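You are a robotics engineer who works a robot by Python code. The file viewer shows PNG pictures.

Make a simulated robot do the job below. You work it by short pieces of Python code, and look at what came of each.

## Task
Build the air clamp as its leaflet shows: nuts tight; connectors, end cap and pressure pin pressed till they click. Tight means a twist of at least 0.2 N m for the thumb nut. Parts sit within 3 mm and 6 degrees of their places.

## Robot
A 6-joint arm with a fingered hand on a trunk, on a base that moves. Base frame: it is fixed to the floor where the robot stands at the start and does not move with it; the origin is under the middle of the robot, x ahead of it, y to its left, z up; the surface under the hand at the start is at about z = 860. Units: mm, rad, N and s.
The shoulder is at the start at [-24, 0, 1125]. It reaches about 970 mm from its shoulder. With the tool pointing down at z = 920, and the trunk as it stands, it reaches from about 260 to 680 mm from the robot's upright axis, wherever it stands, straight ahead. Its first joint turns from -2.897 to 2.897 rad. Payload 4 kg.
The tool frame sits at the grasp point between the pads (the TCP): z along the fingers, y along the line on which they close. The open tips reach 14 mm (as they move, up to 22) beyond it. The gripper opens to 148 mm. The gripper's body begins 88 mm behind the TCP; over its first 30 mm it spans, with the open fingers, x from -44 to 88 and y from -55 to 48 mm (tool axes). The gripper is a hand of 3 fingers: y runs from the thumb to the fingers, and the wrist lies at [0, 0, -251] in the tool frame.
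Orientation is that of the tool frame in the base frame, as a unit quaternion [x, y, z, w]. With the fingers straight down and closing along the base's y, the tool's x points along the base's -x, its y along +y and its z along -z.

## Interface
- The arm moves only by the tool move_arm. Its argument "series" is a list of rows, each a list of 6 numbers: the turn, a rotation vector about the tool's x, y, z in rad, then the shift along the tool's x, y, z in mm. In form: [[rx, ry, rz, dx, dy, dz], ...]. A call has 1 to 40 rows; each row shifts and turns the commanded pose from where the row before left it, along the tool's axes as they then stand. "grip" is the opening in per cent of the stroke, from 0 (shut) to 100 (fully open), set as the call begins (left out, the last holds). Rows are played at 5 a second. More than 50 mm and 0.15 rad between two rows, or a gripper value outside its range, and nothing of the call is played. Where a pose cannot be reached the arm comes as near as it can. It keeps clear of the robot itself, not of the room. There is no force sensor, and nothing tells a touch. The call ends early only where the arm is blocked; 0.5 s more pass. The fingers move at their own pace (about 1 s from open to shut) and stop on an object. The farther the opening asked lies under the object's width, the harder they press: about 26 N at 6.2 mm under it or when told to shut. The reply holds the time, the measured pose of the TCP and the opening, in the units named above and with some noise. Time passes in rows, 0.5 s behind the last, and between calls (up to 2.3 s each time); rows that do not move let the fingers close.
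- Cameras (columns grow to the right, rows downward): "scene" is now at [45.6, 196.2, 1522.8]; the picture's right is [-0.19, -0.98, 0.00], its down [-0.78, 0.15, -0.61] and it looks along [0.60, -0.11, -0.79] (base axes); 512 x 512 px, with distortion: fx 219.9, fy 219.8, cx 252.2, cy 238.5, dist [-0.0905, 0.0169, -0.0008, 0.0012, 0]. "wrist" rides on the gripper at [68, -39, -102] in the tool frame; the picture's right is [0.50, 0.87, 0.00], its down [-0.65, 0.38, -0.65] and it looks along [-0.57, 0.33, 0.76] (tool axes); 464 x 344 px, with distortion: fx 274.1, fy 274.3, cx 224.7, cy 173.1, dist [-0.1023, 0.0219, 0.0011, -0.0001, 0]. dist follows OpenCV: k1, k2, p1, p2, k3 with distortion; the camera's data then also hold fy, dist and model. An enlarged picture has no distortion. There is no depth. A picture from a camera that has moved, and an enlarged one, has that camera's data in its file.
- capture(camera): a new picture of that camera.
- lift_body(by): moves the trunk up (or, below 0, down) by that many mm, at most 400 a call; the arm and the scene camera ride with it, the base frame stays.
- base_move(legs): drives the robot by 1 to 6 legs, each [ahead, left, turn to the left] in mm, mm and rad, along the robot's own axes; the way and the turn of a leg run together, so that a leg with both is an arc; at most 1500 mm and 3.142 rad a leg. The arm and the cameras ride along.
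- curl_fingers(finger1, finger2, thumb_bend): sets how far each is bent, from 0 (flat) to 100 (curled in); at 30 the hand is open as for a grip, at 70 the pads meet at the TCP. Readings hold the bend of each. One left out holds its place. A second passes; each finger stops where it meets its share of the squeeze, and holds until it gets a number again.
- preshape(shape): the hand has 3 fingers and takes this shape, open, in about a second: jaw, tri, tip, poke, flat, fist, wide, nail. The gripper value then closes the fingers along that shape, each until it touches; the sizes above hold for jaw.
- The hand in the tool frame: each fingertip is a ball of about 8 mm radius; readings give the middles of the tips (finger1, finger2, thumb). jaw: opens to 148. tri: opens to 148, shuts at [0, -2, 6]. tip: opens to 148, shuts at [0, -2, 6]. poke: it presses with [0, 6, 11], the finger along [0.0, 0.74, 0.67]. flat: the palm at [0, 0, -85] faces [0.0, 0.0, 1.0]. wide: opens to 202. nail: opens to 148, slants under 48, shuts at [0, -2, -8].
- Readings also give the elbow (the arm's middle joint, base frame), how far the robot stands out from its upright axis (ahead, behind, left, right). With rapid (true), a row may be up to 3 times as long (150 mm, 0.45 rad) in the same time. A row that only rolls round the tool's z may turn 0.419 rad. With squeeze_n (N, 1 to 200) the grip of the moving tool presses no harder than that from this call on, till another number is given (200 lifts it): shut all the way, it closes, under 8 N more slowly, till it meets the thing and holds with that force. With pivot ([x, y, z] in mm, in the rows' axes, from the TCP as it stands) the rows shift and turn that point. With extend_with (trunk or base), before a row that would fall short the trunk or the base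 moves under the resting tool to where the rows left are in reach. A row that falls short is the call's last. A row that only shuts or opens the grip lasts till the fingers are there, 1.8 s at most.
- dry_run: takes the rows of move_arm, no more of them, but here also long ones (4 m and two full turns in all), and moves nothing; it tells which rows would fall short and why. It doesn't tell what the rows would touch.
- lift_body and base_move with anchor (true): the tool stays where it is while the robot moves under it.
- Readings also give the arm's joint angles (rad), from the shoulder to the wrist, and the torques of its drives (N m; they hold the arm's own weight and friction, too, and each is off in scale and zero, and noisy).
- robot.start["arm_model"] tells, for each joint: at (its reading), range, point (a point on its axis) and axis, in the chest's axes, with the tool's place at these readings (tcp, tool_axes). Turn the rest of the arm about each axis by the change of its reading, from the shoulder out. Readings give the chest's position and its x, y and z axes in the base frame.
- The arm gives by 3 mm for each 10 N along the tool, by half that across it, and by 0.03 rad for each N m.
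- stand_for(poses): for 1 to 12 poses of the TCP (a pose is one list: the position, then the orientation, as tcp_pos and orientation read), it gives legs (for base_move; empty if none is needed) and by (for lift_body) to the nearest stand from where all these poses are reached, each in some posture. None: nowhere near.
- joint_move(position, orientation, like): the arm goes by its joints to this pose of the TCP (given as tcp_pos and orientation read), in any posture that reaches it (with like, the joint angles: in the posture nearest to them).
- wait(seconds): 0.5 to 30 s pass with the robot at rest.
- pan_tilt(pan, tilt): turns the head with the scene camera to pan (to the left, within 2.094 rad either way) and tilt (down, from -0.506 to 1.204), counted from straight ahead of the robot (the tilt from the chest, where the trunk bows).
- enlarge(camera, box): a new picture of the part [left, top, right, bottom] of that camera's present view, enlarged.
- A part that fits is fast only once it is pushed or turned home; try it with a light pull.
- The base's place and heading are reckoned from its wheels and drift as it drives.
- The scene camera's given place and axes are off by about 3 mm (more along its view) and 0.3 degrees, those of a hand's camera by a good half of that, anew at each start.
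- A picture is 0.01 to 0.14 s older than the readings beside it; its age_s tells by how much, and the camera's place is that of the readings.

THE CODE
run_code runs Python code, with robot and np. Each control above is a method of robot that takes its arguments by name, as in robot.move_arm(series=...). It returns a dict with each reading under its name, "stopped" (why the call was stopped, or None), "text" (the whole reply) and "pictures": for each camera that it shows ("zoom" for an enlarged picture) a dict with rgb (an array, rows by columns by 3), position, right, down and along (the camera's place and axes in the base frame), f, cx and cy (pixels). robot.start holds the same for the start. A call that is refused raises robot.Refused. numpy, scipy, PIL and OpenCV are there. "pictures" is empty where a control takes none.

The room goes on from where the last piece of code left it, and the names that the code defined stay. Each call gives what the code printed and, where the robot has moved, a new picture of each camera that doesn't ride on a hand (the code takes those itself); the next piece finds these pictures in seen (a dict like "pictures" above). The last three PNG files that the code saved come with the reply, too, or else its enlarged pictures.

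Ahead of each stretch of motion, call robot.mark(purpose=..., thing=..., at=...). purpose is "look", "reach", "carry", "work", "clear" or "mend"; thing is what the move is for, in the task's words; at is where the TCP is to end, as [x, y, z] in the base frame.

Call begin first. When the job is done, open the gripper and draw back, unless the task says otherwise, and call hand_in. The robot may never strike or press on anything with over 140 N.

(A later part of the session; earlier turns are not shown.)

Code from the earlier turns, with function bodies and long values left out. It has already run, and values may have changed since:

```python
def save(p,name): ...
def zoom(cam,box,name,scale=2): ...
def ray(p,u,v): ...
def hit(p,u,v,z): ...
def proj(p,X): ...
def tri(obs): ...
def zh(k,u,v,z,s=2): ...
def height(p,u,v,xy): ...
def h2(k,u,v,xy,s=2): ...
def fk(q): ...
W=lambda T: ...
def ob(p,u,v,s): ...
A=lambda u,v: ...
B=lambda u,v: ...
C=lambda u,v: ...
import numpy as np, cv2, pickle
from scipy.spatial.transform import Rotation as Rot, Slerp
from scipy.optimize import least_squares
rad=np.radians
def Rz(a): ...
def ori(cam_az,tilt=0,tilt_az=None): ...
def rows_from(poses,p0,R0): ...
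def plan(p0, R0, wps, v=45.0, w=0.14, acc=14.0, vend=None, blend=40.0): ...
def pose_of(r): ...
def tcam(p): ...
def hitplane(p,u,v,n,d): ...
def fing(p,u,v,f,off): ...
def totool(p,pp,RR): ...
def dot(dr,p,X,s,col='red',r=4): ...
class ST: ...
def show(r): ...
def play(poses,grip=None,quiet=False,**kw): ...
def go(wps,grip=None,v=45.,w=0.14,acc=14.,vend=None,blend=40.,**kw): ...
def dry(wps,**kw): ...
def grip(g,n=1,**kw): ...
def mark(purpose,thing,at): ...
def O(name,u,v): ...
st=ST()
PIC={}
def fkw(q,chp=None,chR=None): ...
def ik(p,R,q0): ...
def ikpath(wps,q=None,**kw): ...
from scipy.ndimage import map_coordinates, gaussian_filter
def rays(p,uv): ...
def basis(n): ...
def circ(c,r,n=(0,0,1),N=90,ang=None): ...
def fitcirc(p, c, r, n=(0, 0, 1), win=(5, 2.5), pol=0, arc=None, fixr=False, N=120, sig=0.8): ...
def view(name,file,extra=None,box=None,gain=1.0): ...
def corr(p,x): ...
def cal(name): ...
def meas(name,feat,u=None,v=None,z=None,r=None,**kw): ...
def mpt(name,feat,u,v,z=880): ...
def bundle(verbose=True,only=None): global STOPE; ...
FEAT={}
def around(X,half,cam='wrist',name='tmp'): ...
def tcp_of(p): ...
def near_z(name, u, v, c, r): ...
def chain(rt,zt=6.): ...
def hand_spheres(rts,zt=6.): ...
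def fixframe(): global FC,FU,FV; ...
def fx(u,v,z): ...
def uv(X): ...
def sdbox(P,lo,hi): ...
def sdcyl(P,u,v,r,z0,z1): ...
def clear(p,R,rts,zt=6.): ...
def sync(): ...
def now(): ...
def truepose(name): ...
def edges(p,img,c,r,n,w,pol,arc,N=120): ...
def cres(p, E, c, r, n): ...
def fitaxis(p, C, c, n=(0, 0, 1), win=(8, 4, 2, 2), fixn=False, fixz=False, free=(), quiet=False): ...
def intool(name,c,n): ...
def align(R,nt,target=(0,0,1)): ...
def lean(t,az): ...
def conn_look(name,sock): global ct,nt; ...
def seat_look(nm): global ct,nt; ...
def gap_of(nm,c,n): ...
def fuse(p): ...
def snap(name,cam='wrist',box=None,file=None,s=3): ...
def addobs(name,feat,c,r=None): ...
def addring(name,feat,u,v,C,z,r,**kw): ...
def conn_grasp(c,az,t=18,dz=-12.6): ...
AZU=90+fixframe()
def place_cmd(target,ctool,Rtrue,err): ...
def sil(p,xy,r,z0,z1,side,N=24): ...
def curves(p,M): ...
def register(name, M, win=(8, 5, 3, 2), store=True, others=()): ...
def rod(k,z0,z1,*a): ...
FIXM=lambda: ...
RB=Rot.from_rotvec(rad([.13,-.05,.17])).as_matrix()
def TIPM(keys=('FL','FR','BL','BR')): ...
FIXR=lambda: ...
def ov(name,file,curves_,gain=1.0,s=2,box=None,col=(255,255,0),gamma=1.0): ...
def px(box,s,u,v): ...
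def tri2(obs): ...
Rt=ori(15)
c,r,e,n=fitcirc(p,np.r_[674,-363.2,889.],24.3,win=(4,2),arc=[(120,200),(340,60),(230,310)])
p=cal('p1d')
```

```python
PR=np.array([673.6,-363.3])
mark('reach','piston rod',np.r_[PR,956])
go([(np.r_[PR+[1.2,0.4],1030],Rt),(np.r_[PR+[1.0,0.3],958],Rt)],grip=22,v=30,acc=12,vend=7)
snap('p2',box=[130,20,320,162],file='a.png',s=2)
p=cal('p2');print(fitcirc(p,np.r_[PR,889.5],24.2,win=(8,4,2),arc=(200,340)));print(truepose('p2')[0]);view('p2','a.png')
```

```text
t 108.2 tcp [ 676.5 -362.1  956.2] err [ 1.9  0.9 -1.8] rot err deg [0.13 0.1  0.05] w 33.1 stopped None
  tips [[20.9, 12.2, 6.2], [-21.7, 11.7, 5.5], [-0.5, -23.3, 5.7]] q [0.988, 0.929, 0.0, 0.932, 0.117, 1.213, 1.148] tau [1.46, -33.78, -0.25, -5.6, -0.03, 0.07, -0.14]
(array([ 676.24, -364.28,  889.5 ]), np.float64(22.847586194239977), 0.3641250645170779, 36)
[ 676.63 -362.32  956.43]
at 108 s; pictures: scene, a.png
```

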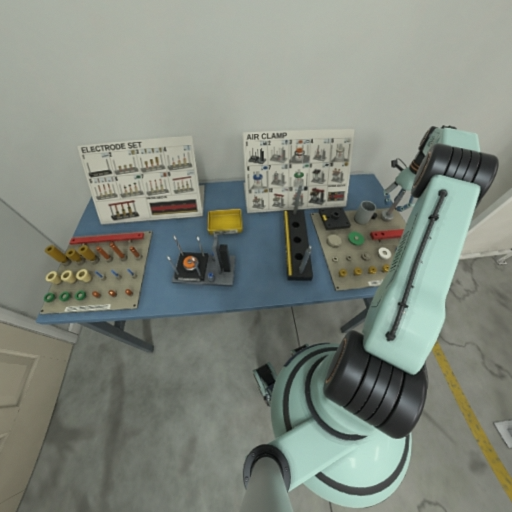

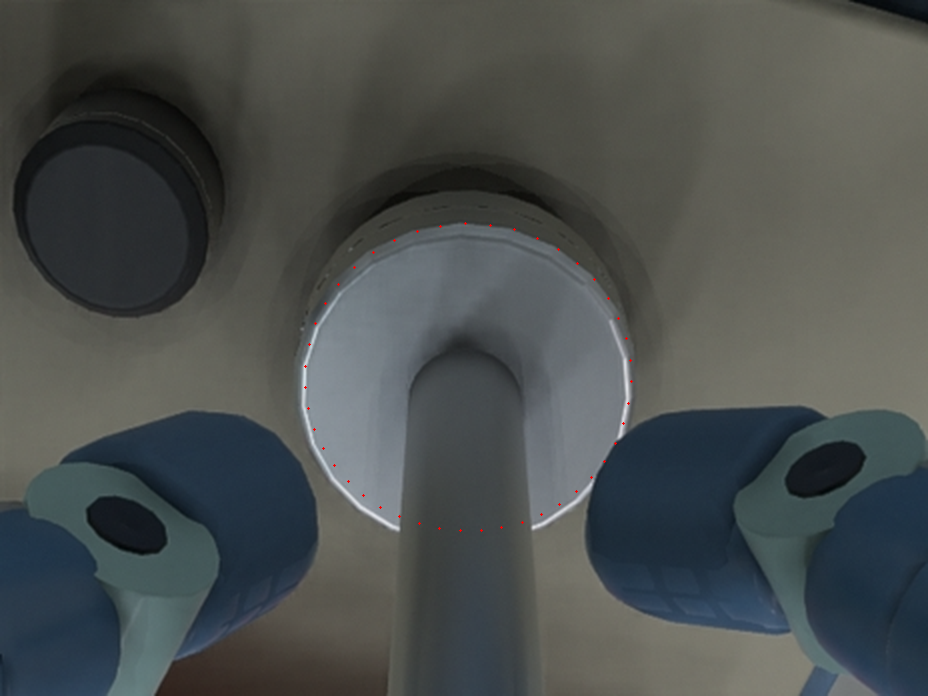

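```python
src='''
def mcurves(p,M,c,n):
    # M items: ('c',h,r,arcs) circle at height h, arcs in deg from the side facing the camera; ('s',r,h0,h1,sides) outline of a cylinder
    n=n/np.linalg.norm(n);o=np.array(p['position'],float)-c;o=o-n*(o@n);L=np.linalg.norm(o);e1=o/L;e2=np.cross(n,e1);out=[]
    for m in M:
        if m[0]=='c':
            for a0,a1 in m[3]:
                a=rad(np.linspace(a0,a1,max(6,int(abs(a1-a0)/4))));out.append((c+m[1]*n+m[2]*(np.cos(a)[:,None]*e1+np.sin(a)[:,None]*e2),m[4] if len(m)>4 else 0,c+m[1]*n))
        else:
            s=m[1]/L;h=np.linspace(m[2],m[3],24)
            for sd in (m[4] if len(m)>4 else (1,-1)):out.append((c+h[:,None]*n+m[1]*(s*e1+sd*np.sqrt(1-s*s)*e2),0,c+h[:,None]*n))
    return out
def fitpart(sets,c,n=(0,0,1),win=(8,5,3,2),fixn=False,fixz=False,quiet=False,prior=None):
    # sets: list of (name,M)
    c=np.array(c,float);n=np.array(n,float);n/=np.linalg.norm(n);imgs={k:gaussian_filter(PIC[k]['rgb'].astype(float),(.8,.8,0)) for k,_ in sets}
    for w in win:
        data=[]
        for k,M in sets:
            p=cal(k);img=imgs[k];L=[]
            for X,pol,C in mcurves(p,M,c,n):
                q=proj(p,X);t=np.gradient(q,axis=0);nn=np.c_[t[:,1],-t[:,0]];nn/=np.linalg.norm(nn,axis=1)[:,None];nn*=np.sign(((q-proj(p,C))*nn).sum(1))[:,None]
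                ok=(q[:,0]>w+1)&(q[:,1]>w+1)&(q[:,0]<img.shape[1]-w-2)&(q[:,1]<img.shape[0]-w-2)
                s=np.arange(-w-.25,w+.26,.25);S=q[:,None]+s[None,:,None]*nn[:,None];S=np.where(ok[:,None,None],S,0)
                V=np.stack([map_coordinates(img[...,j],[S[...,1],S[...,0]],order=3,mode='nearest') for j in range(3)],-1);G=V[:,2:]-V[:,:-2]
                g=np.linalg.norm(G,axis=-1) if pol==0 else pol*G.sum(-1)
                g=gaussian_filter(g,(.7,1.));i=g.argmax(1);ok&=(i>0)&(i<g.shape[1]-1)&(g.max(1)>0.8)
                L.append((ok,q+s[1:-1][i][:,None]*nn,nn))
            data.append((p,M,L))
        e1,e2,_=basis(n)
        def un(x):
            m=n if fixn else n+x[3]*e1+x[4]*e2
            return c+x[:3]*[1,1,0 if fixz else 1],m/np.linalg.norm(m)
        def f(x):
            cc,m=un(x);o=[]
            for p,M,L in data:
                for (X,_,_),(ok,E,nn) in zip(mcurves(p,M,cc,m),L):o.append(((proj(p,X)-E)*nn).sum(1)[ok])
            return np.r_[np.concatenate(o),x*[.02,.02,.05,2,2]]
        sol=least_squares(f,np.zeros(5),loss='cauchy',f_scale=max(.4,w/5),x_scale=[1,1,1,.02,.02]);c,n=un(sol.x)
    for (k,M),(p,_,L) in zip(sets,data):
        PIC[k]['marks']=[(None,np.repeat(proj(p,X),2,0)) for X,_,_ in mcurves(p,M,c,n)]
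    if not quiet:print('part c',c,'tilt deg',np.degrees(n[:2]),'res %.2f'%np.median(abs(sol.fun)),len(sol.fun))
    return c,n
def showfit(name,file,M,c,n=(0,0,1),**kw):
    ov(name,file,[X for X,_,_ in mcurves(cal(name),M,np.array(c,float),np.array(n,float))],**kw)
'''
open('lib6.py','w').write(src);exec(src)
# origin: piston bottom centre
PIS=[('c',12.8,24.2,[(-70,70)],-1),('c',0,24.2,[(-40,40)]),('c',12.8,24.2,[(80,150),(210,280)],-1),('c',14,8,[(-70,70)]),('s',8,25,60)]
c,n=fitpart([('p1a',PIS[:4]),('p1d',[('c',138,6,[(0,360)]),('c',110.2,8,[(-100,100)])])],np.r_[PR,877],fixn=True)
c,n=fitpart([('p2',PIS)],np.r_[PR,877],fixn=True)
showfit('p2','a.png',PIS,c,n,gain=1.5)
print(c-truepose('p2')[0])
```

```text
part c [ 673.77 -363.31  877.37] tilt deg [0. 0.] res 0.25 225
part c [ 674.18 -364.27  874.71] tilt deg [0. 0.] res 0.20 147
[ -2.45  -1.95 -81.71]
at 108 s; pictures: a.png
```

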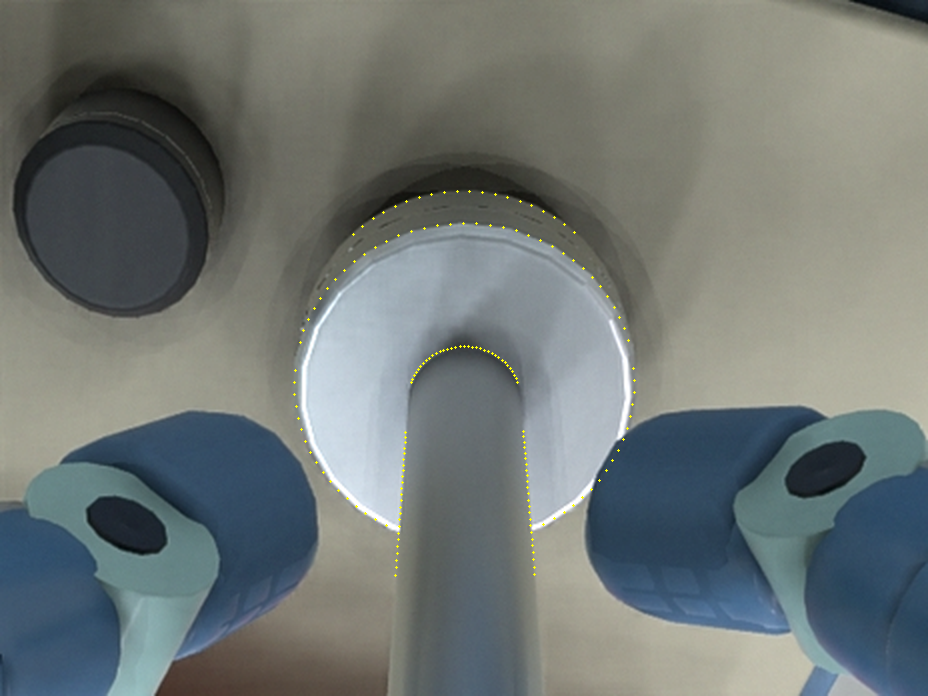

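```python
PIS=[('c',12.8,24.05,[(-70,70)],-1),('c',0,24.05,[(-40,40)]),('c',12.8,24.05,[(80,150),(210,280)],-1),('c',14,8,[(-70,70)]),('s',8,25,60)]
c,n=fitpart([('p2',PIS)],np.r_[PR,877],fixn=True,fixz=True);d=c-truepose('p2')[0];print(d)
pg=st.p+np.r_[d[:2],0]
mark('reach','piston rod',np.r_[PR,956])
play([(pg,Rt)]*1,quiet=True,grip=22) if False else None
play([(pg,Rt)]*5,grip=0,squeeze_n=20)
snap('p3',box=[130,20,320,162],file='a.png',s=2)
c,n=fitpart([('p3',PIS)],np.r_[PR,877],fixz=True);print(intool('p3',c,n));showfit('p3','a.png',PIS,c,n,gain=1.5)
snap('p3w',file='b.png',s=2)
```

```text
part c [ 675.07 -364.03  877.  ] tilt deg [0. 0.] res 0.32 142
[ -1.56  -1.71 -79.43]
t 110.1 tcp [ 674.1 -364.7  956.7] err [ 1.06  0.01 -1.3 ] rot err deg [0.13 0.1  0.05] w 12.4 stopped None
  tips [[9.7, 5.5, 5.1], [-11.9, 6.7, 5.0], [0.0, -12.9, 5.1]] q [0.993, 0.929, 0.0, 0.934, 0.117, 1.211, 1.143] tau [1.88, -35.48, -0.53, -6.11, -0.14, 0.15, -0.16]
part c [ 673.89 -364.08  877.  ] tilt deg [-1.19 -0.57] res 0.23 115
(array([-0.28, -0.43, 79.45]), array([-0.02,  0.01, -1.  ]))
at 110 s; pictures: scene, a.png, b.png
```

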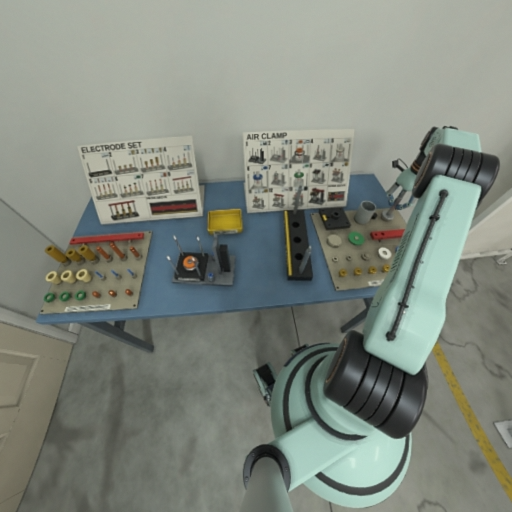

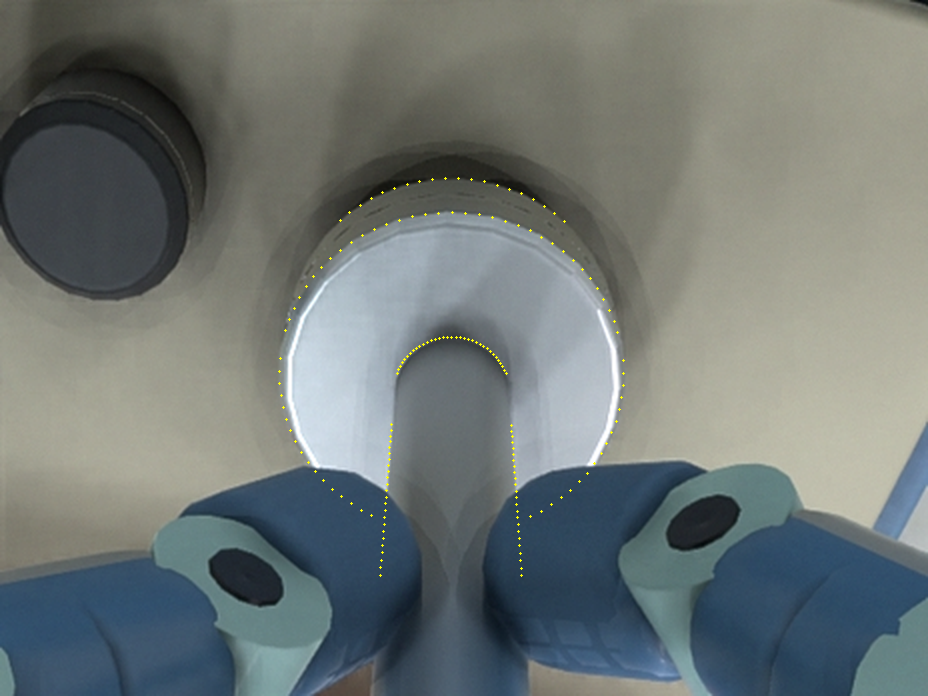

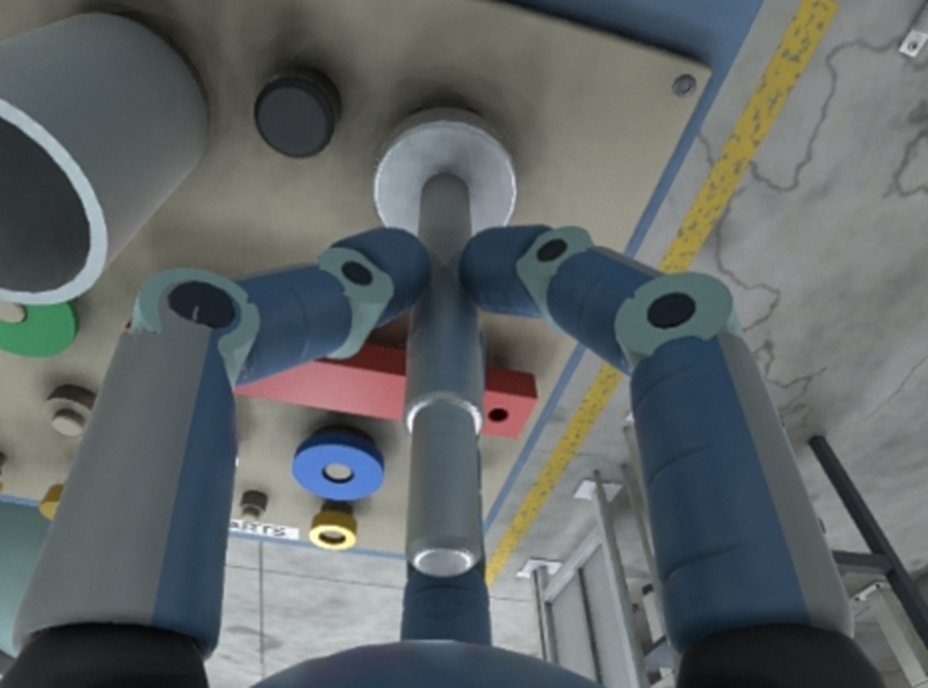

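```python
Rf=RB@ori(AZU)
tgt=fx(0,0,1024)-[0.5,0.4,0]
mark('carry','piston rod',tgt)
P0=st.p.copy()
poses=[(P0+[0,0,3],Rt),(P0+[0,0,9],Rt)]
poses+=plan(poses[-1][0],Rt,[(P0+[0,0,45],Rt),(P0+[-12,8,110],Rt),(np.r_[590,-110,1135],ori(35)),(np.r_[575,150,1137],ori(60)),(np.r_[tgt[:2],1135],Rf),(tgt,Rf)],v=46,acc=12,vend=8,blend=35)
print(len(poses))
play(poses)
snap('p4',box=[130,20,320,162],file='a.png',s=2)
snap('p4f',box=[100,10,360,205],file='b.png',s=2)
snap('p4w',file='c.png',s=2)
```

```text
28
t 116.1 tcp [ 498.9  395.4 1021.9] err [-1.04 -1.18 -2.1 ] rot err deg [-0.08  0.2  -0.23] w 12.8 stopped None
  tips [[9.7, 5.5, 5.1], [-11.9, 6.7, 5.0], [-0.3, -11.3, 5.1]] q [-0.457, 0.37, 0.0, 1.686, -0.066, 0.967, 1.477] tau [-0.72, -24.76, -0.6, -6.19, -0.07, 0.06, -0.12]
at 116 s; pictures: scene, a.png, b.png, c.png
```

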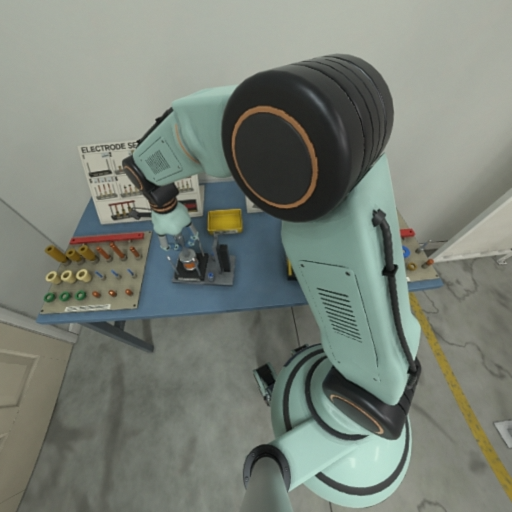

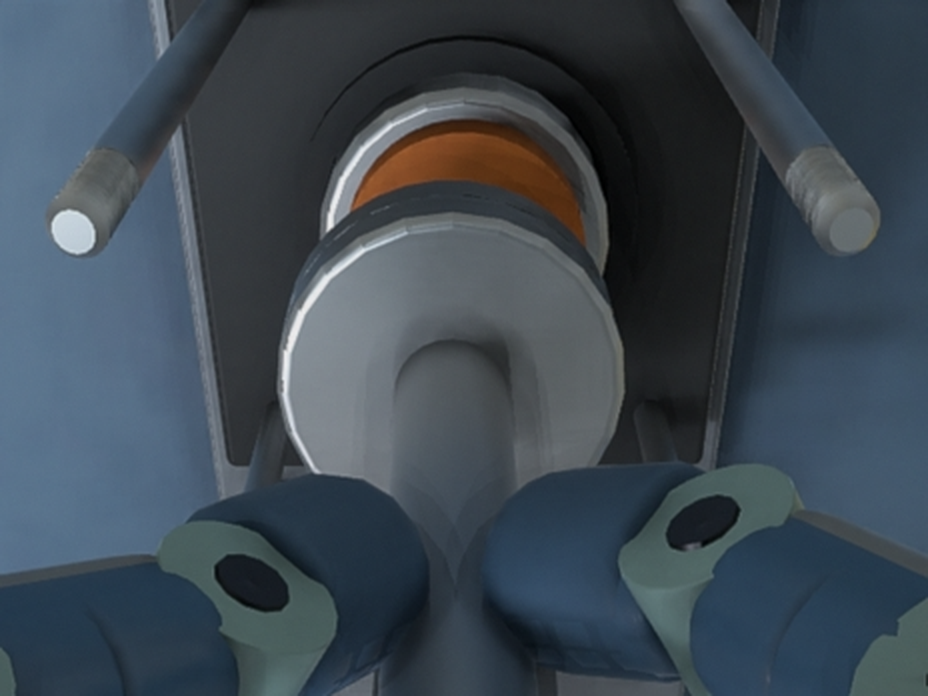

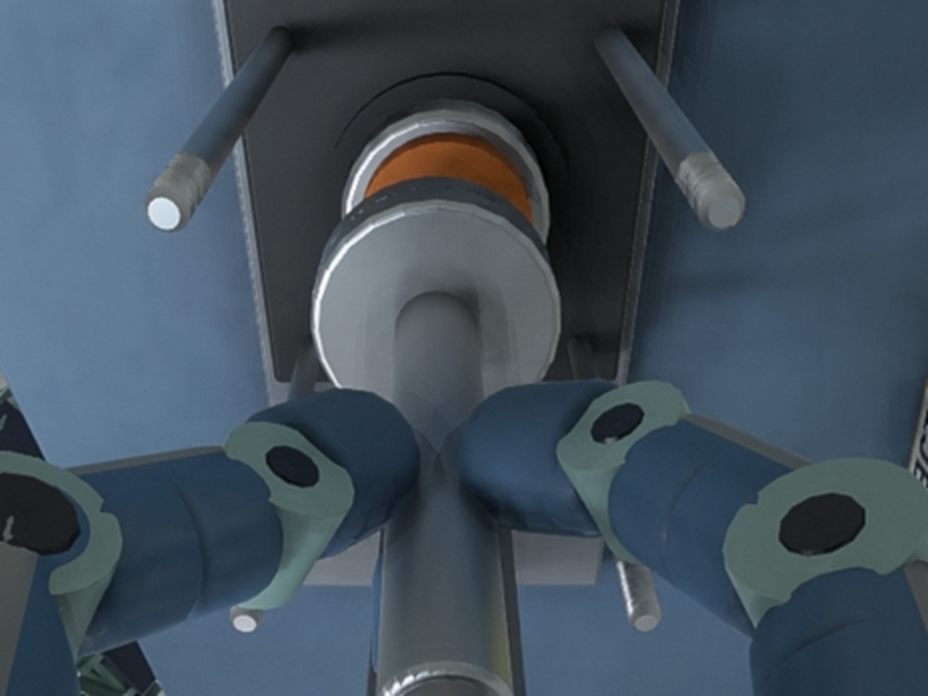

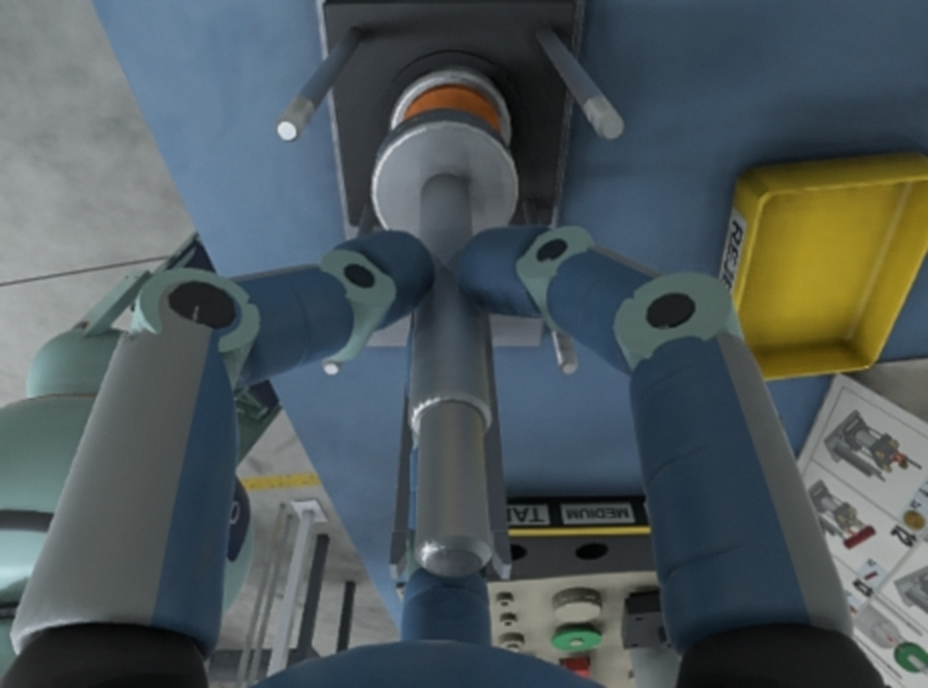

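```python
snap('p4t',box=[150,180,300,293])
def show_M(M):
    for m in M: print([x if not isinstance(x,np.ndarray) else (uv(x).round(1).tolist() if len(x)==3 else x) for x in m])
show_M(FIXM());print();show_M(TIPM());print();show_M(FIXR())
Mf=TIPM()+[rod('FL',900,980),rod('BL',900,980),('arc',fx(0,0,897),29.72,AZU-50,AZU+50),('arc',fx(0,0,902.8),24.7,AZU-70,AZU+70)]
register('p4f',Mf,win=(6,4,2,2))
view('p4f','a.png',gain=1.4)
```

```text
['rod', [-36.0, -36.0, 0.0], 2.97, 897, 940]
['rod', [-36.0, 36.0, 0.0], 2.97, 897, 940]
['rod', [36.0, -36.0, 0.0], 2.97, 897, 940]
['rod', [36.0, 36.0, 0.0], 2.97, 897, 940]
['arc', [0.0, 0.0, 902.8], 24.6, np.float64(48.14084357016061), np.float64(118.14084357016061)]
['arc', [0.0, 0.0, 893.1], 24.6, np.float64(48.14084357016061), np.float64(118.14084357016061)]

['arc', [-36.0, -36.0, 1003.0], 1.98, 0, 350, 16]
['arc', [36.0, -36.0, 1003.0], 1.98, 0, 350, 16]
['arc', [-36.0, 36.0, 1003.0], 1.98, 0, 350, 16]
['arc', [36.0, 36.0, 1003.0], 1.98, 0, 350, 16]

['rod', [-36.0, -36.0, 0.0], 2.97, 897, 925]
['rod', [-36.0, 36.0, 0.0], 2.97, 897, 925]
['rod', [36.0, -36.0, 0.0], 2.97, 897, 935]
['rod', [36.0, 36.0, 0.0], 2.97, 897, 935]
['arc', [-0.8, 0.1, 912.7], 20, np.float64(-176.8591564298394), np.float64(-16.859156429839388)]
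['arc', [-0.8, 0.1, 912.7], 20, np.float64(43.14084357016061), np.float64(123.14084357016061)]
reg [-0.52  0.14  0.61 -0.02 -0.02 -0.14] res 0.24 228
at 116 s; pictures: a.png
```

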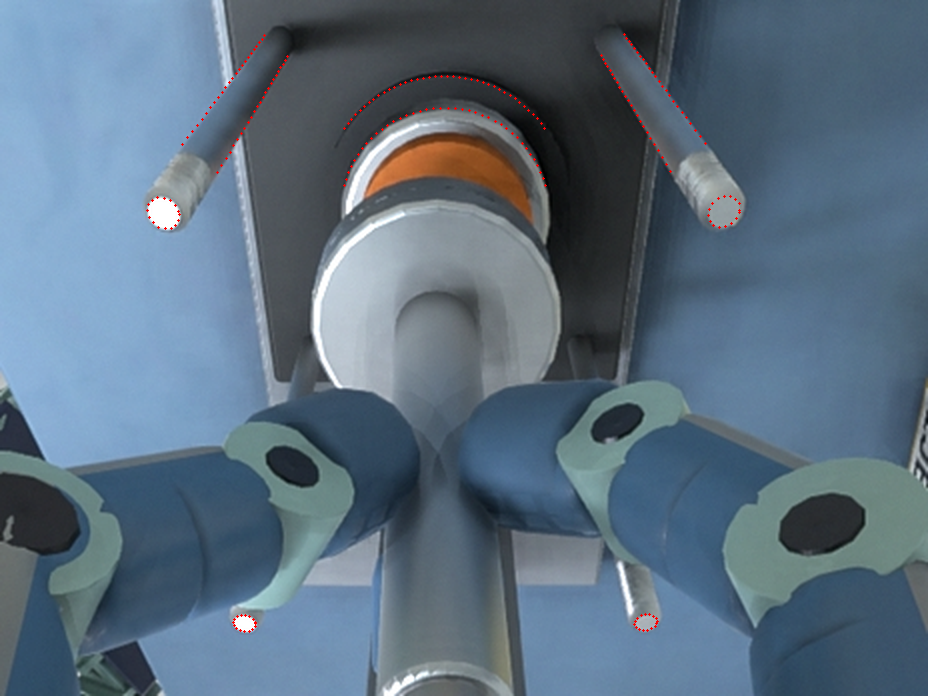

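```python
PISH=[('c',12.8,24.05,[(-70,70)],-1),('c',0,24.05,[(-40,40)]),('c',12.8,24.05,[(80,130),(230,280)],-1),('c',14,8,[(-70,70)]),('s',8,20,42)]
PIST=[('c',137.7,6,[(-70,70)]),('c',109.9,8,[(-70,70)]),('s',6,115,135),('s',8,92,108)]
pt,Rt_=truepose('p4')
c0=pt+Rt_@np.array([-0.3,-0.4,79.5])
c,n=fitpart([('p4',PISH),('p4t',PIST)],c0,win=(14,8,5,3,2))
print(uv(c),uv(c+140*n),intool('p4',c,n),pt-st.p)
showfit('p4','a.png',PISH,c,n,gain=1.3);showfit('p4t','b.png',PIST,c,n,gain=1.3)
```

```text
part c [498.52 395.9  943.42] tilt deg [ 0.4  -0.62] res 0.26 224
[  1.31  -1.78 943.42] [   2.69   -0.63 1083.41] (array([-0.24, -0.56, 78.18]), array([-0.  ,  0.01, -1.  ])) [-0.62 -1.05 -2.39]
at 116 s; pictures: a.png, b.png
```

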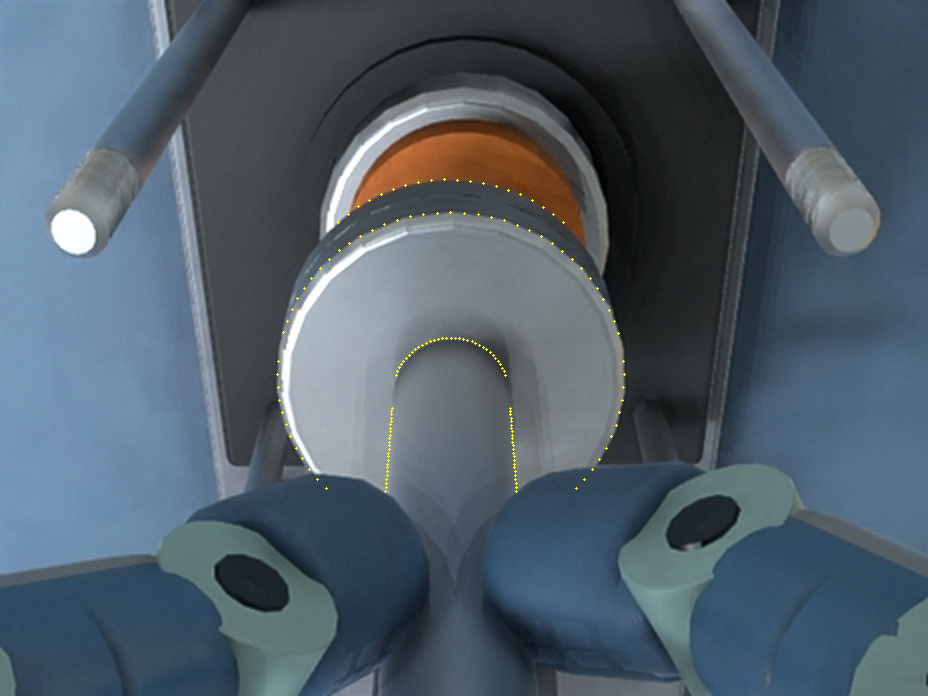

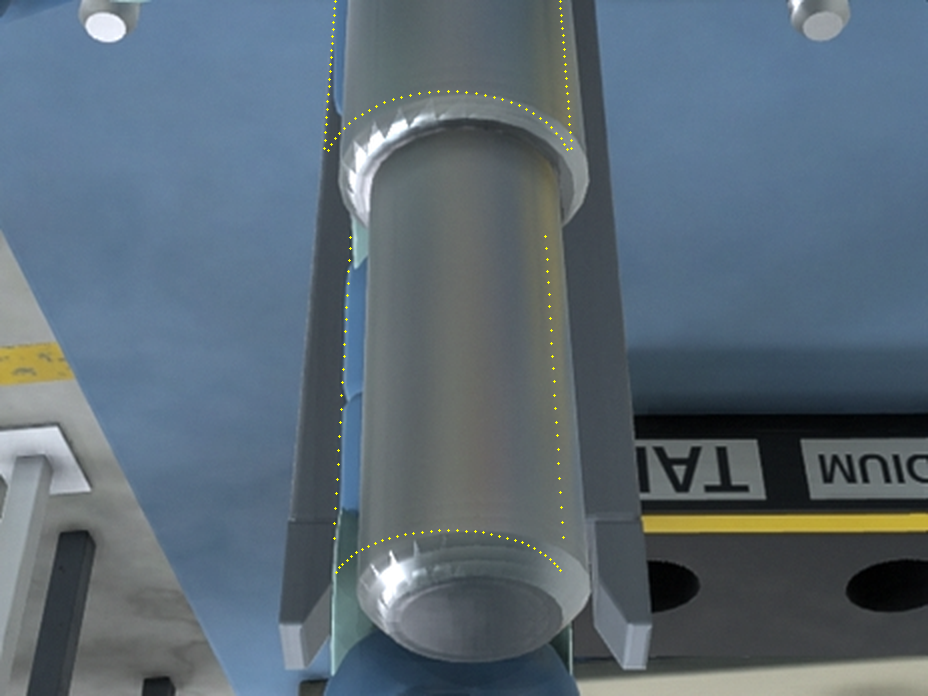

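```python
U=fx(1,0,0)-fx(0,0,0);V=fx(0,1,0)-fx(0,0,0)
n1=n+V*1.25/140
c,n=fitpart([('p4',PISH),('p4t',PIST)],c,n1,win=(5,3,2,2))
print(uv(c),uv(c+140*n),intool('p4',c,n),pt-st.p)
showfit('p4','a.png',PISH,c,n,gain=1.3);showfit('p4t','b.png',PIST,c,n,gain=1.3)
```

```text
part c [498.4  395.86 943.15] tilt deg [ 0.93 -0.89] res 0.24 299
[  1.36  -1.89 943.15] [   3.25    0.62 1083.11] (array([-0.34, -0.63, 78.46]), array([-0.  ,  0.02, -1.  ])) [-0.62 -1.05 -2.39]
at 116 s; pictures: a.png, b.png
```

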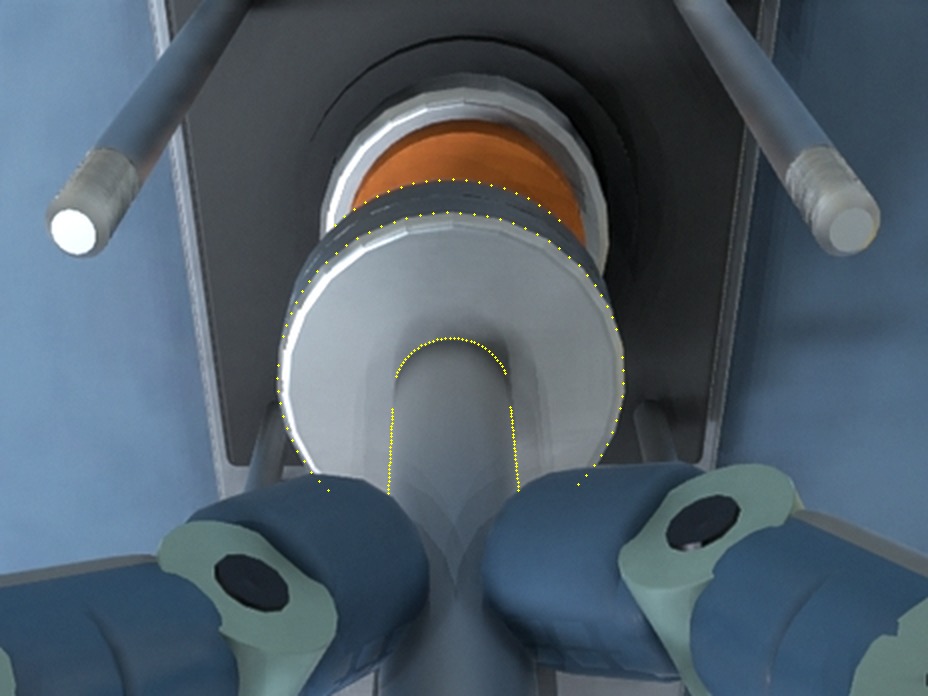

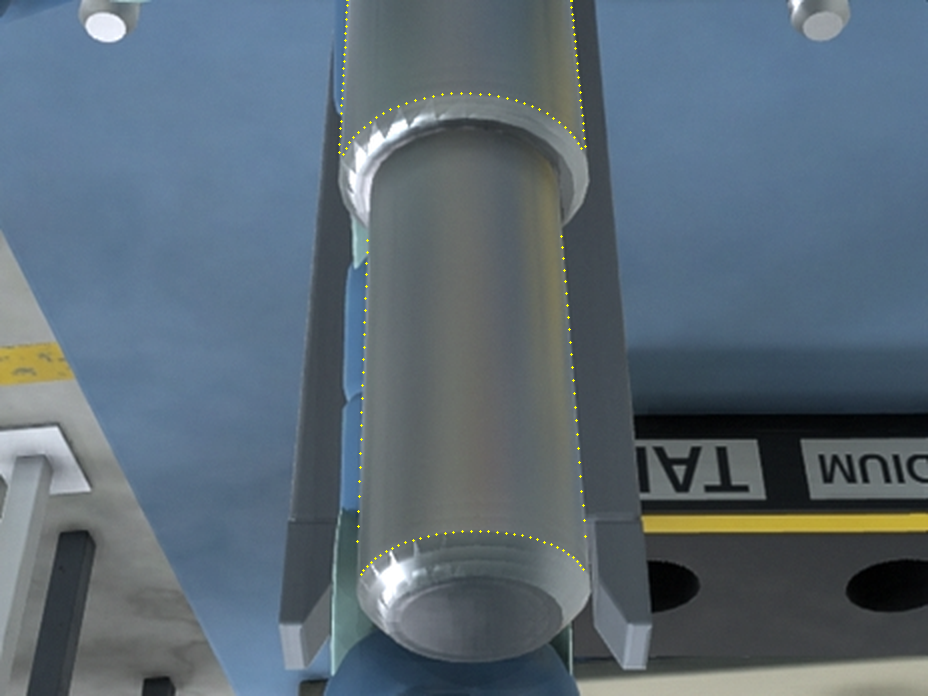

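```python
def rot_to(n,t=(0,0,1)):
    a=np.cross(n,t);s=np.linalg.norm(a)
    return np.eye(3) if s<1e-9 else Rot.from_rotvec(a/s*np.arctan2(s,np.dot(n,t))).as_matrix()
def servo(name,c,n,target,err=None,yaw=0.):
    pt,Rtr=truepose(name);dR=Rz(yaw)@(rot_to(n) if n is not None else np.eye(3))
    e=(pt-PIC[name]['cmd'][0]) if err is None else np.array(err)
    return np.array(target)-dR@(c-pt)-e, dR@PIC[name]['cmd'][1]
def look_rod(k,ctool):
    snap(k,box=[130,20,320,162]);snap(k+'f',box=[100,10,360,205]);snap(k+'t',box=[150,180,300,293])
    register(k+'f',Mrod,win=(6,4,2,2))
    pt,Rr=truepose(k);c,n=fitpart([(k,PISH),(k+'t',PIST)],pt+Rr@ctool[0],Rr@ctool[1],win=(5,3,2,2))
    print('bottom',uv(c),'top',uv(c+140*n),'in tool',intool(k,c,n),'err',pt-st.p);return c,n
Mrod=TIPM(('FL','BL'))+[rod('FL',900,980),rod('BL',900,980),('arc',fx(0,0,897),29.72,AZU-50,AZU+50)]
CT=intool('p4',c,n)
pc,Rc=servo('p4',c,n,fx(0,0,920),err=(0.2,0,-1.9))
mark('carry','piston rod',pc)
go([(pc+[0,0,10],Rc),(pc,Rc)],v=8,acc=5,vend=3,blend=4)
c,n=look_rod('p5',CT)
view('p5f','a.png',gain=1.4);showfit('p5','b.png',PISH,c,n,gain=1.3)
```

```text
t 117.4 tcp [501.1 397.8 999.7] err [ 1.21 -0.08 -0.66] rot err deg [-0.01  0.47  0.07] w 12.8 stopped None
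  tips [[9.7, 5.5, 5.1], [-11.9, 6.7, 5.0], [-0.3, -11.3, 5.1]] q [-0.464, 0.405, 0.0, 1.7, -0.094, 0.922, 1.497] tau [-0.64, -26.22, -0.55, -5.59, -0.09, 0.06, -0.14]
reg [-0.74  0.08  0.89 -0.26 -0.17 -0.01] res 0.24 162
part c [500.54 395.89 921.15] tilt deg [0.3  0.04] res 0.25 267
bottom [  1.08   0.23 921.15] top [   0.89    0.94 1061.15] in tool (array([-0.37, -0.71, 78.45]), array([-0.  ,  0.02, -1.  ])) err [ 0.71 -1.05 -0.76]
at 117 s; pictures: scene, a.png, b.png
```

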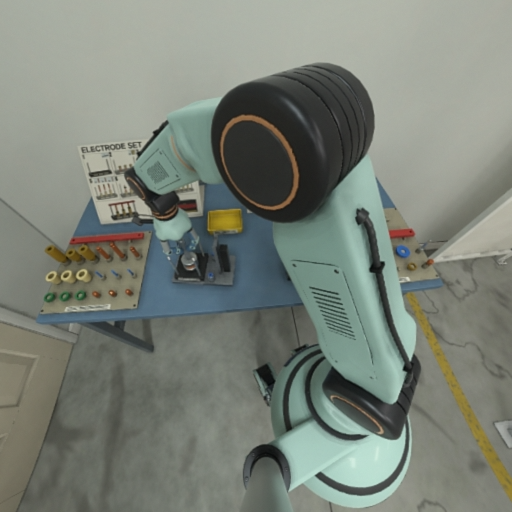

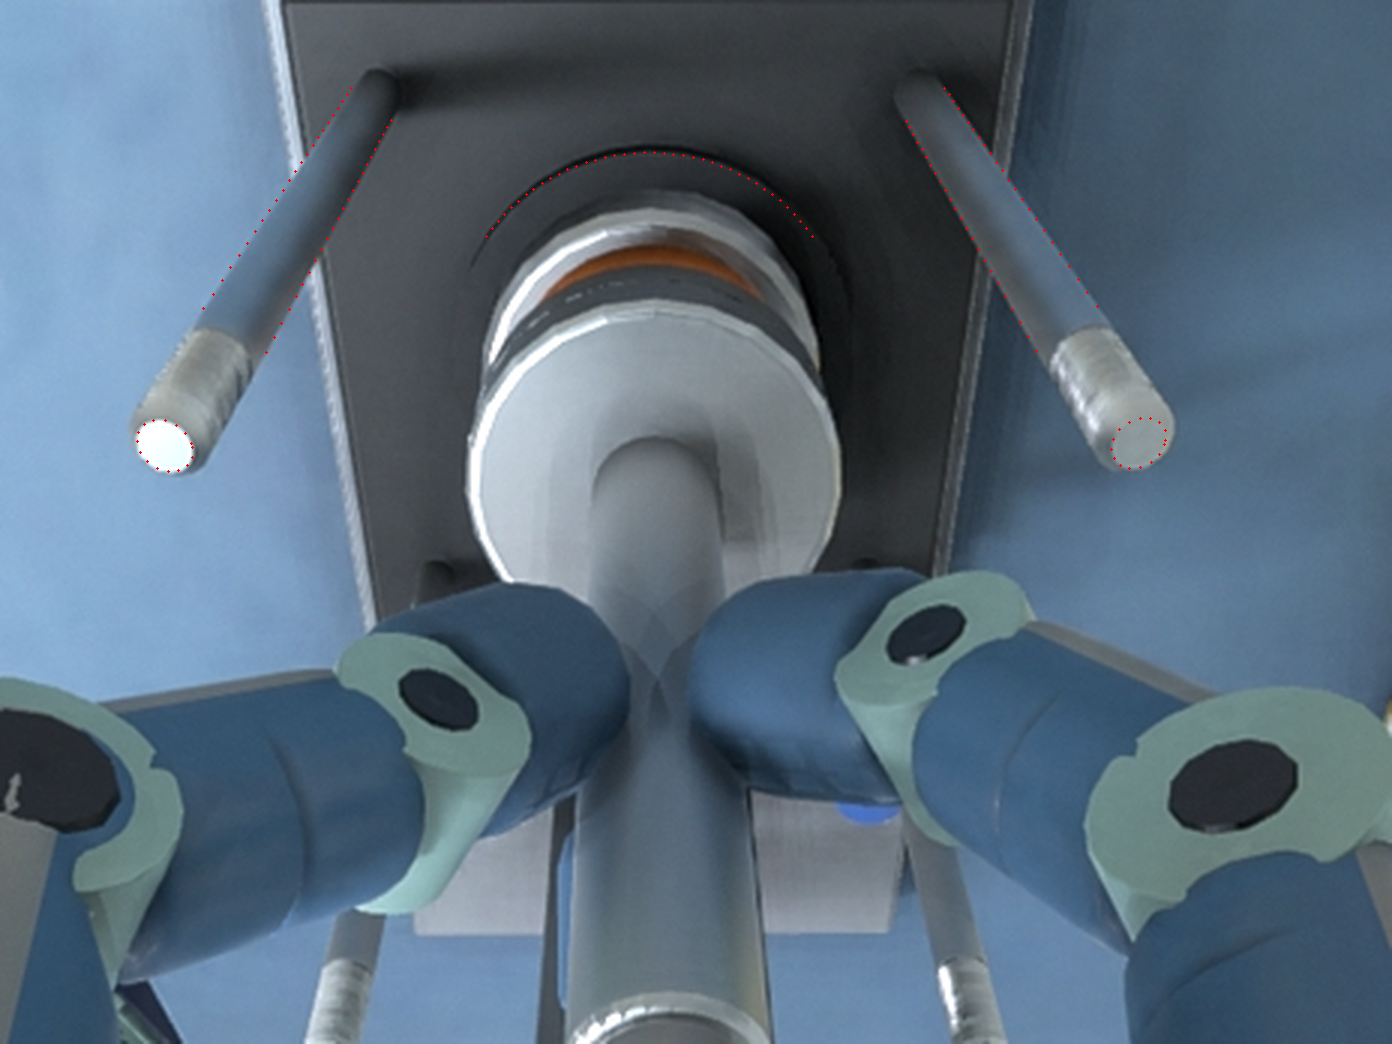

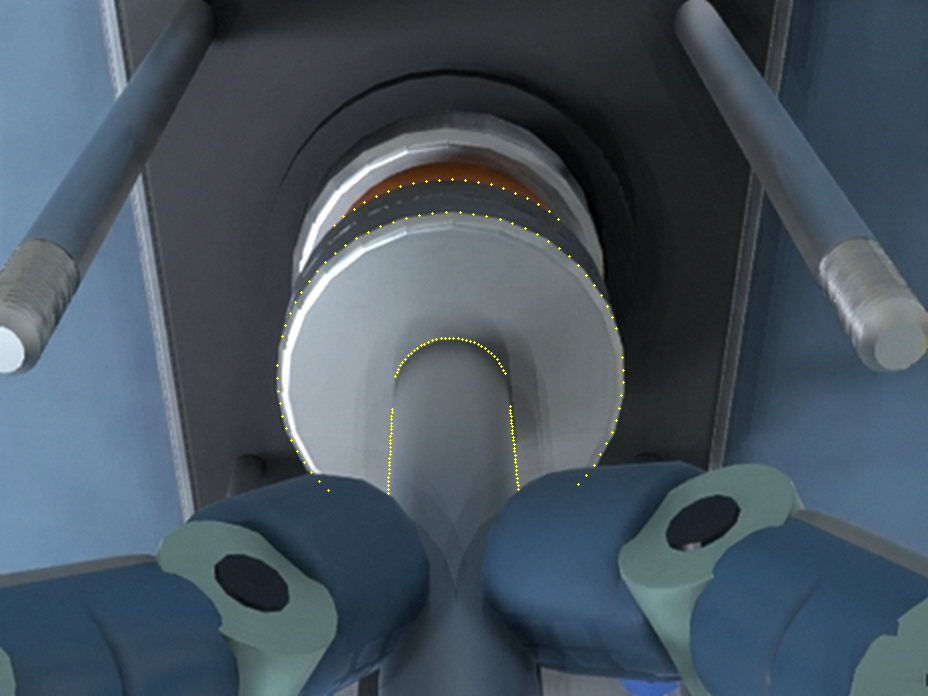

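```python
pc=st.p+(fx(0,0,912.0)-c)
mark('carry','piston rod',pc)
play([(pc+[0,0,6.5],st.R),(pc+[0,0,4],st.R),(pc+[0,0,2],st.R),(pc,st.R)])
c,n=look_rod('p6',CT)
showfit('p6','b.png',PISH,c,n,gain=1.3)
```

```text
t 118.5 tcp [500.1 397.5 990.3] err [ 0.31 -1.48 -0.91] rot err deg [0.09 0.52 0.07] w 12.9 stopped None
  tips [[9.7, 5.5, 5.1], [-11.9, 6.7, 5.0], [-0.3, -11.3, 5.1]] q [-0.466, 0.419, 0.0, 1.705, -0.096, 0.904, 1.503] tau [-0.38, -25.19, -0.63, -5.34, -0.02, 0.14, -0.19]
reg [-0.65  0.2  -0.01 -0.4  -0.05  0.07] res 0.24 161
part c [500.13 397.72 913.24] tilt deg [ 0.11 -0.11] res 0.25 275
bottom [ -0.69  -0.4  913.24] top [  -0.45   -0.11 1053.24] in tool (array([-0.16, -0.45, 78.35]), array([-0.  ,  0.02, -1.  ])) err [ 0.05 -0.43  0.39]
at 118 s; pictures: scene, b.png
```

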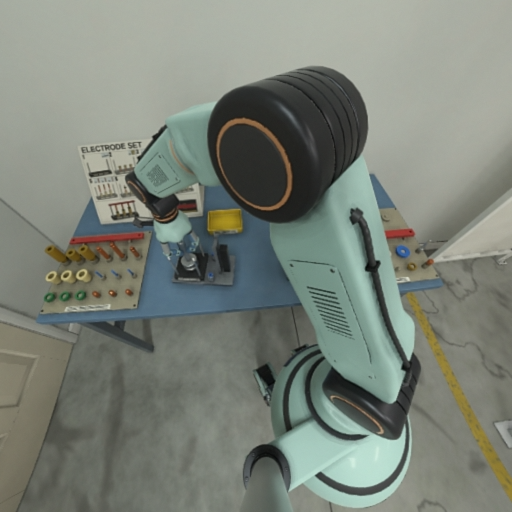

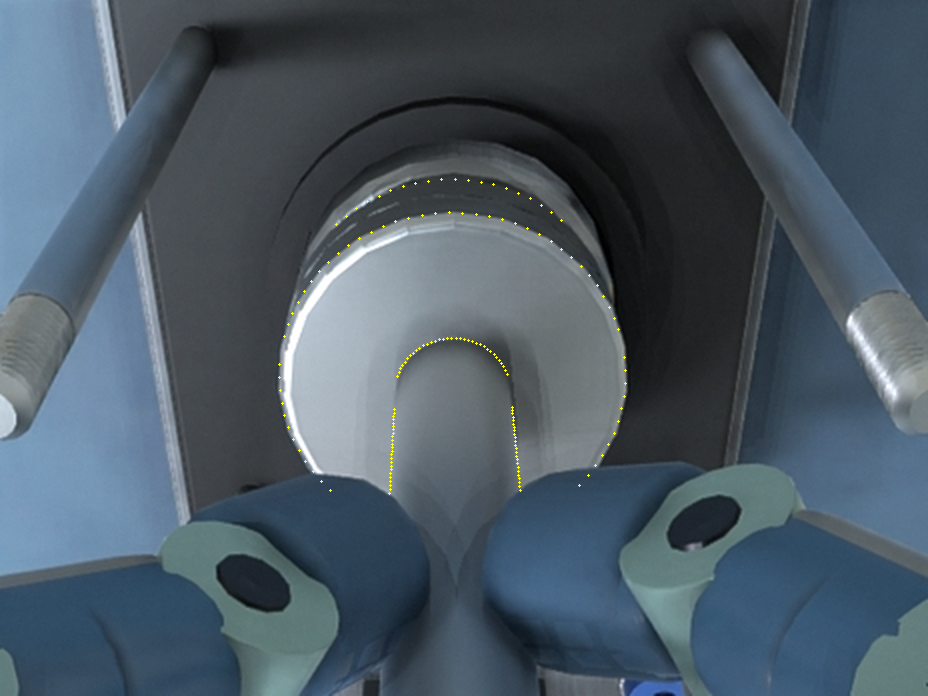

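```python
mark('clear','piston rod',np.r_[st.p[:2],1088])
P0=st.p.copy();R0=st.R.copy()
play([(P0,R0)]*2+plan(P0,R0,[(np.r_[P0[:2],1088],ori(AZU))],v=30,acc=10,vend=20),grip=42)
snap('p7',box=[100,10,360,205],file='a.png',s=2)
WH=FEAT['white_o'][:2]
Rt=ori(15)
mark('reach','white ring',np.r_[WH,887])
go([(np.r_[565,45,1088],ori(50)),(np.r_[WH+[5,15],1010],Rt),(np.r_[WH+[-1,-0.5],950],Rt),(np.r_[WH+[-1,-0.5],889],Rt)],grip=43,v=48,acc=16,vend=7)
snap('w1',box=[120,65,330,222],file='b.png',s=2)
```

```text
t 121.7 tcp [ 498.6  399.  1088.4] err [-1.19  0.02  0.4 ] rot err deg [-0.1  -0.05  0.35] w 62.6 stopped None
  tips [[34.5, 19.9, 6.3], [-34.3, 19.0, 5.5], [0.5, -38.7, 6.1]] q [-0.471, 0.307, 0.0, 1.585, -0.066, 1.136, 1.478] tau [-0.69, -22.52, -0.44, -5.33, -0.1, 0.1, -0.1]
t 126.3 tcp [ 500.3 -275.8  888.7] err [-0.86  0.11 -0.3 ] rot err deg [-0.13 -0.1   0.07] w 64.3 stopped None
  tips [[35.0, 19.1, 5.8], [-34.3, 19.0, 5.5], [0.2, -39.6, 5.7]] q [1.047, 0.572, 0.0, 1.901, 0.199, 0.611, 0.967] tau [1.38, -24.06, -0.49, -3.87, 0.01, 0.09, -0.15]
at 126 s; pictures: scene, a.png, b.png
```

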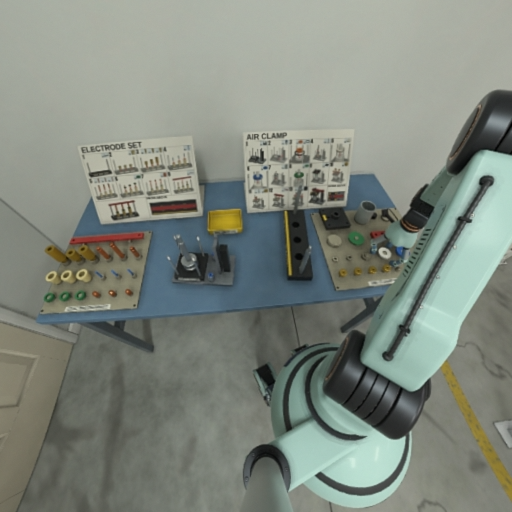

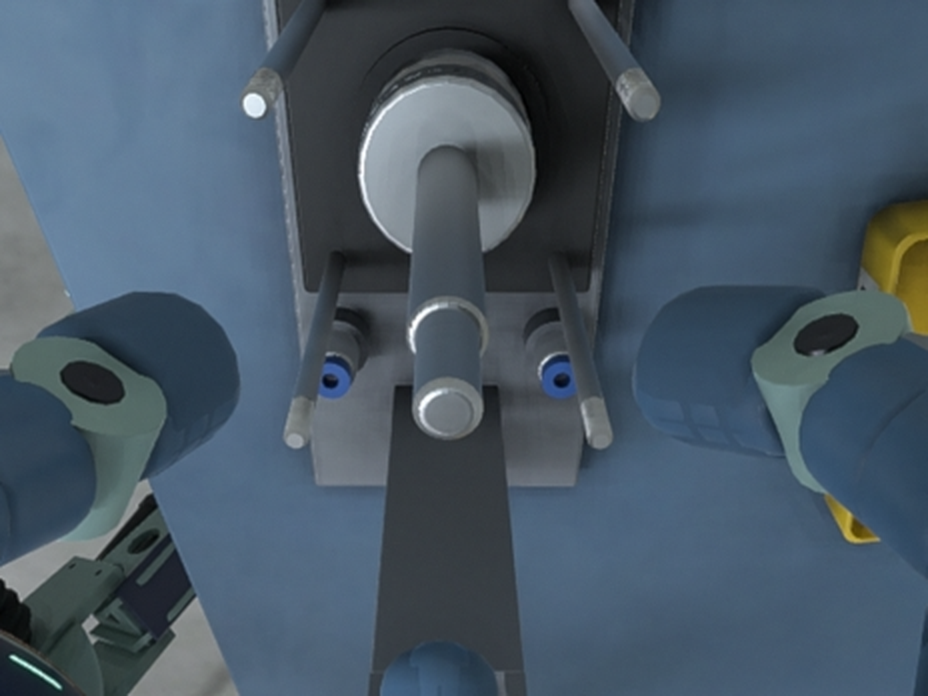

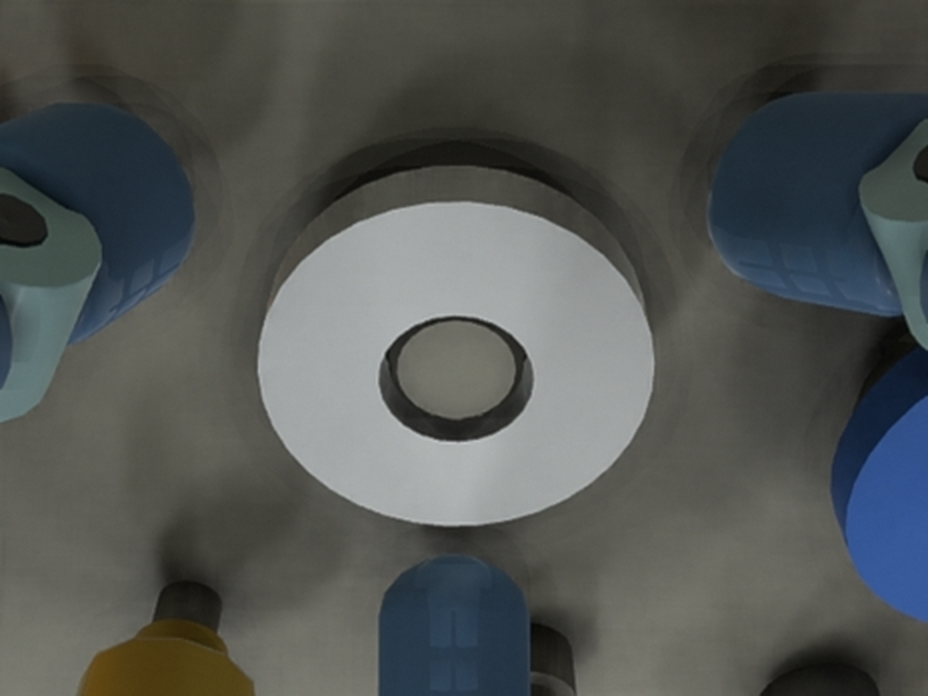

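```python
register('p7',TIPM()+[rod('FL',930,980),rod('BL',930,980),('arc',fx(0,0,897),29.72,AZU-50,AZU+50)],win=(6,4,2,2))
RODM=[('c',12.8,24.05,[(-70,70),(80,140),(220,280)],-1),('c',14,8,[(-70,70)]),('s',8,30,100),('c',137.7,6,[(0,360)]),('c',109.9,8,[(-100,100)])]
c,n=fitpart([('p7',RODM)],fx(0,0,913),win=(5,3,2,2));print('rod bottom',uv(c),'tip',uv(c+140*n));RODC,RODN=c,n
showfit('p7','a.png',RODM,c,n,gain=1.3)
WHITE=[('c',0,22,[(0,360)],-1),('c',0,8.56,[(0,360)],1)]
c,n=fitpart([('w1',WHITE)],np.r_[WH,885],fixn=True,win=(14,8,4,2));print(intool('w1',c,n),c-truepose('w1')[0])
print(near_z('w1',456,165,c,22))
```

```text
reg [-0.88 -0.28  1.27 -0.46 -0.02  0.03] res 0.23 178
part c [500.32 397.53 912.83] tilt deg [-0.16 -0.14] res 0.14 258
rod bottom [ -0.53  -0.18 912.83] tip [  -0.13   -0.53 1052.83]
part c [ 502.12 -275.61  885.44] tilt deg [0. 0.] res 0.03 185
(array([ 1.33, -0.6 ,  4.31]), array([ 0.,  0., -1.])) [ 1.44  0.22 -4.31]
877.4652263366074
at 126 s; pictures: a.png
```

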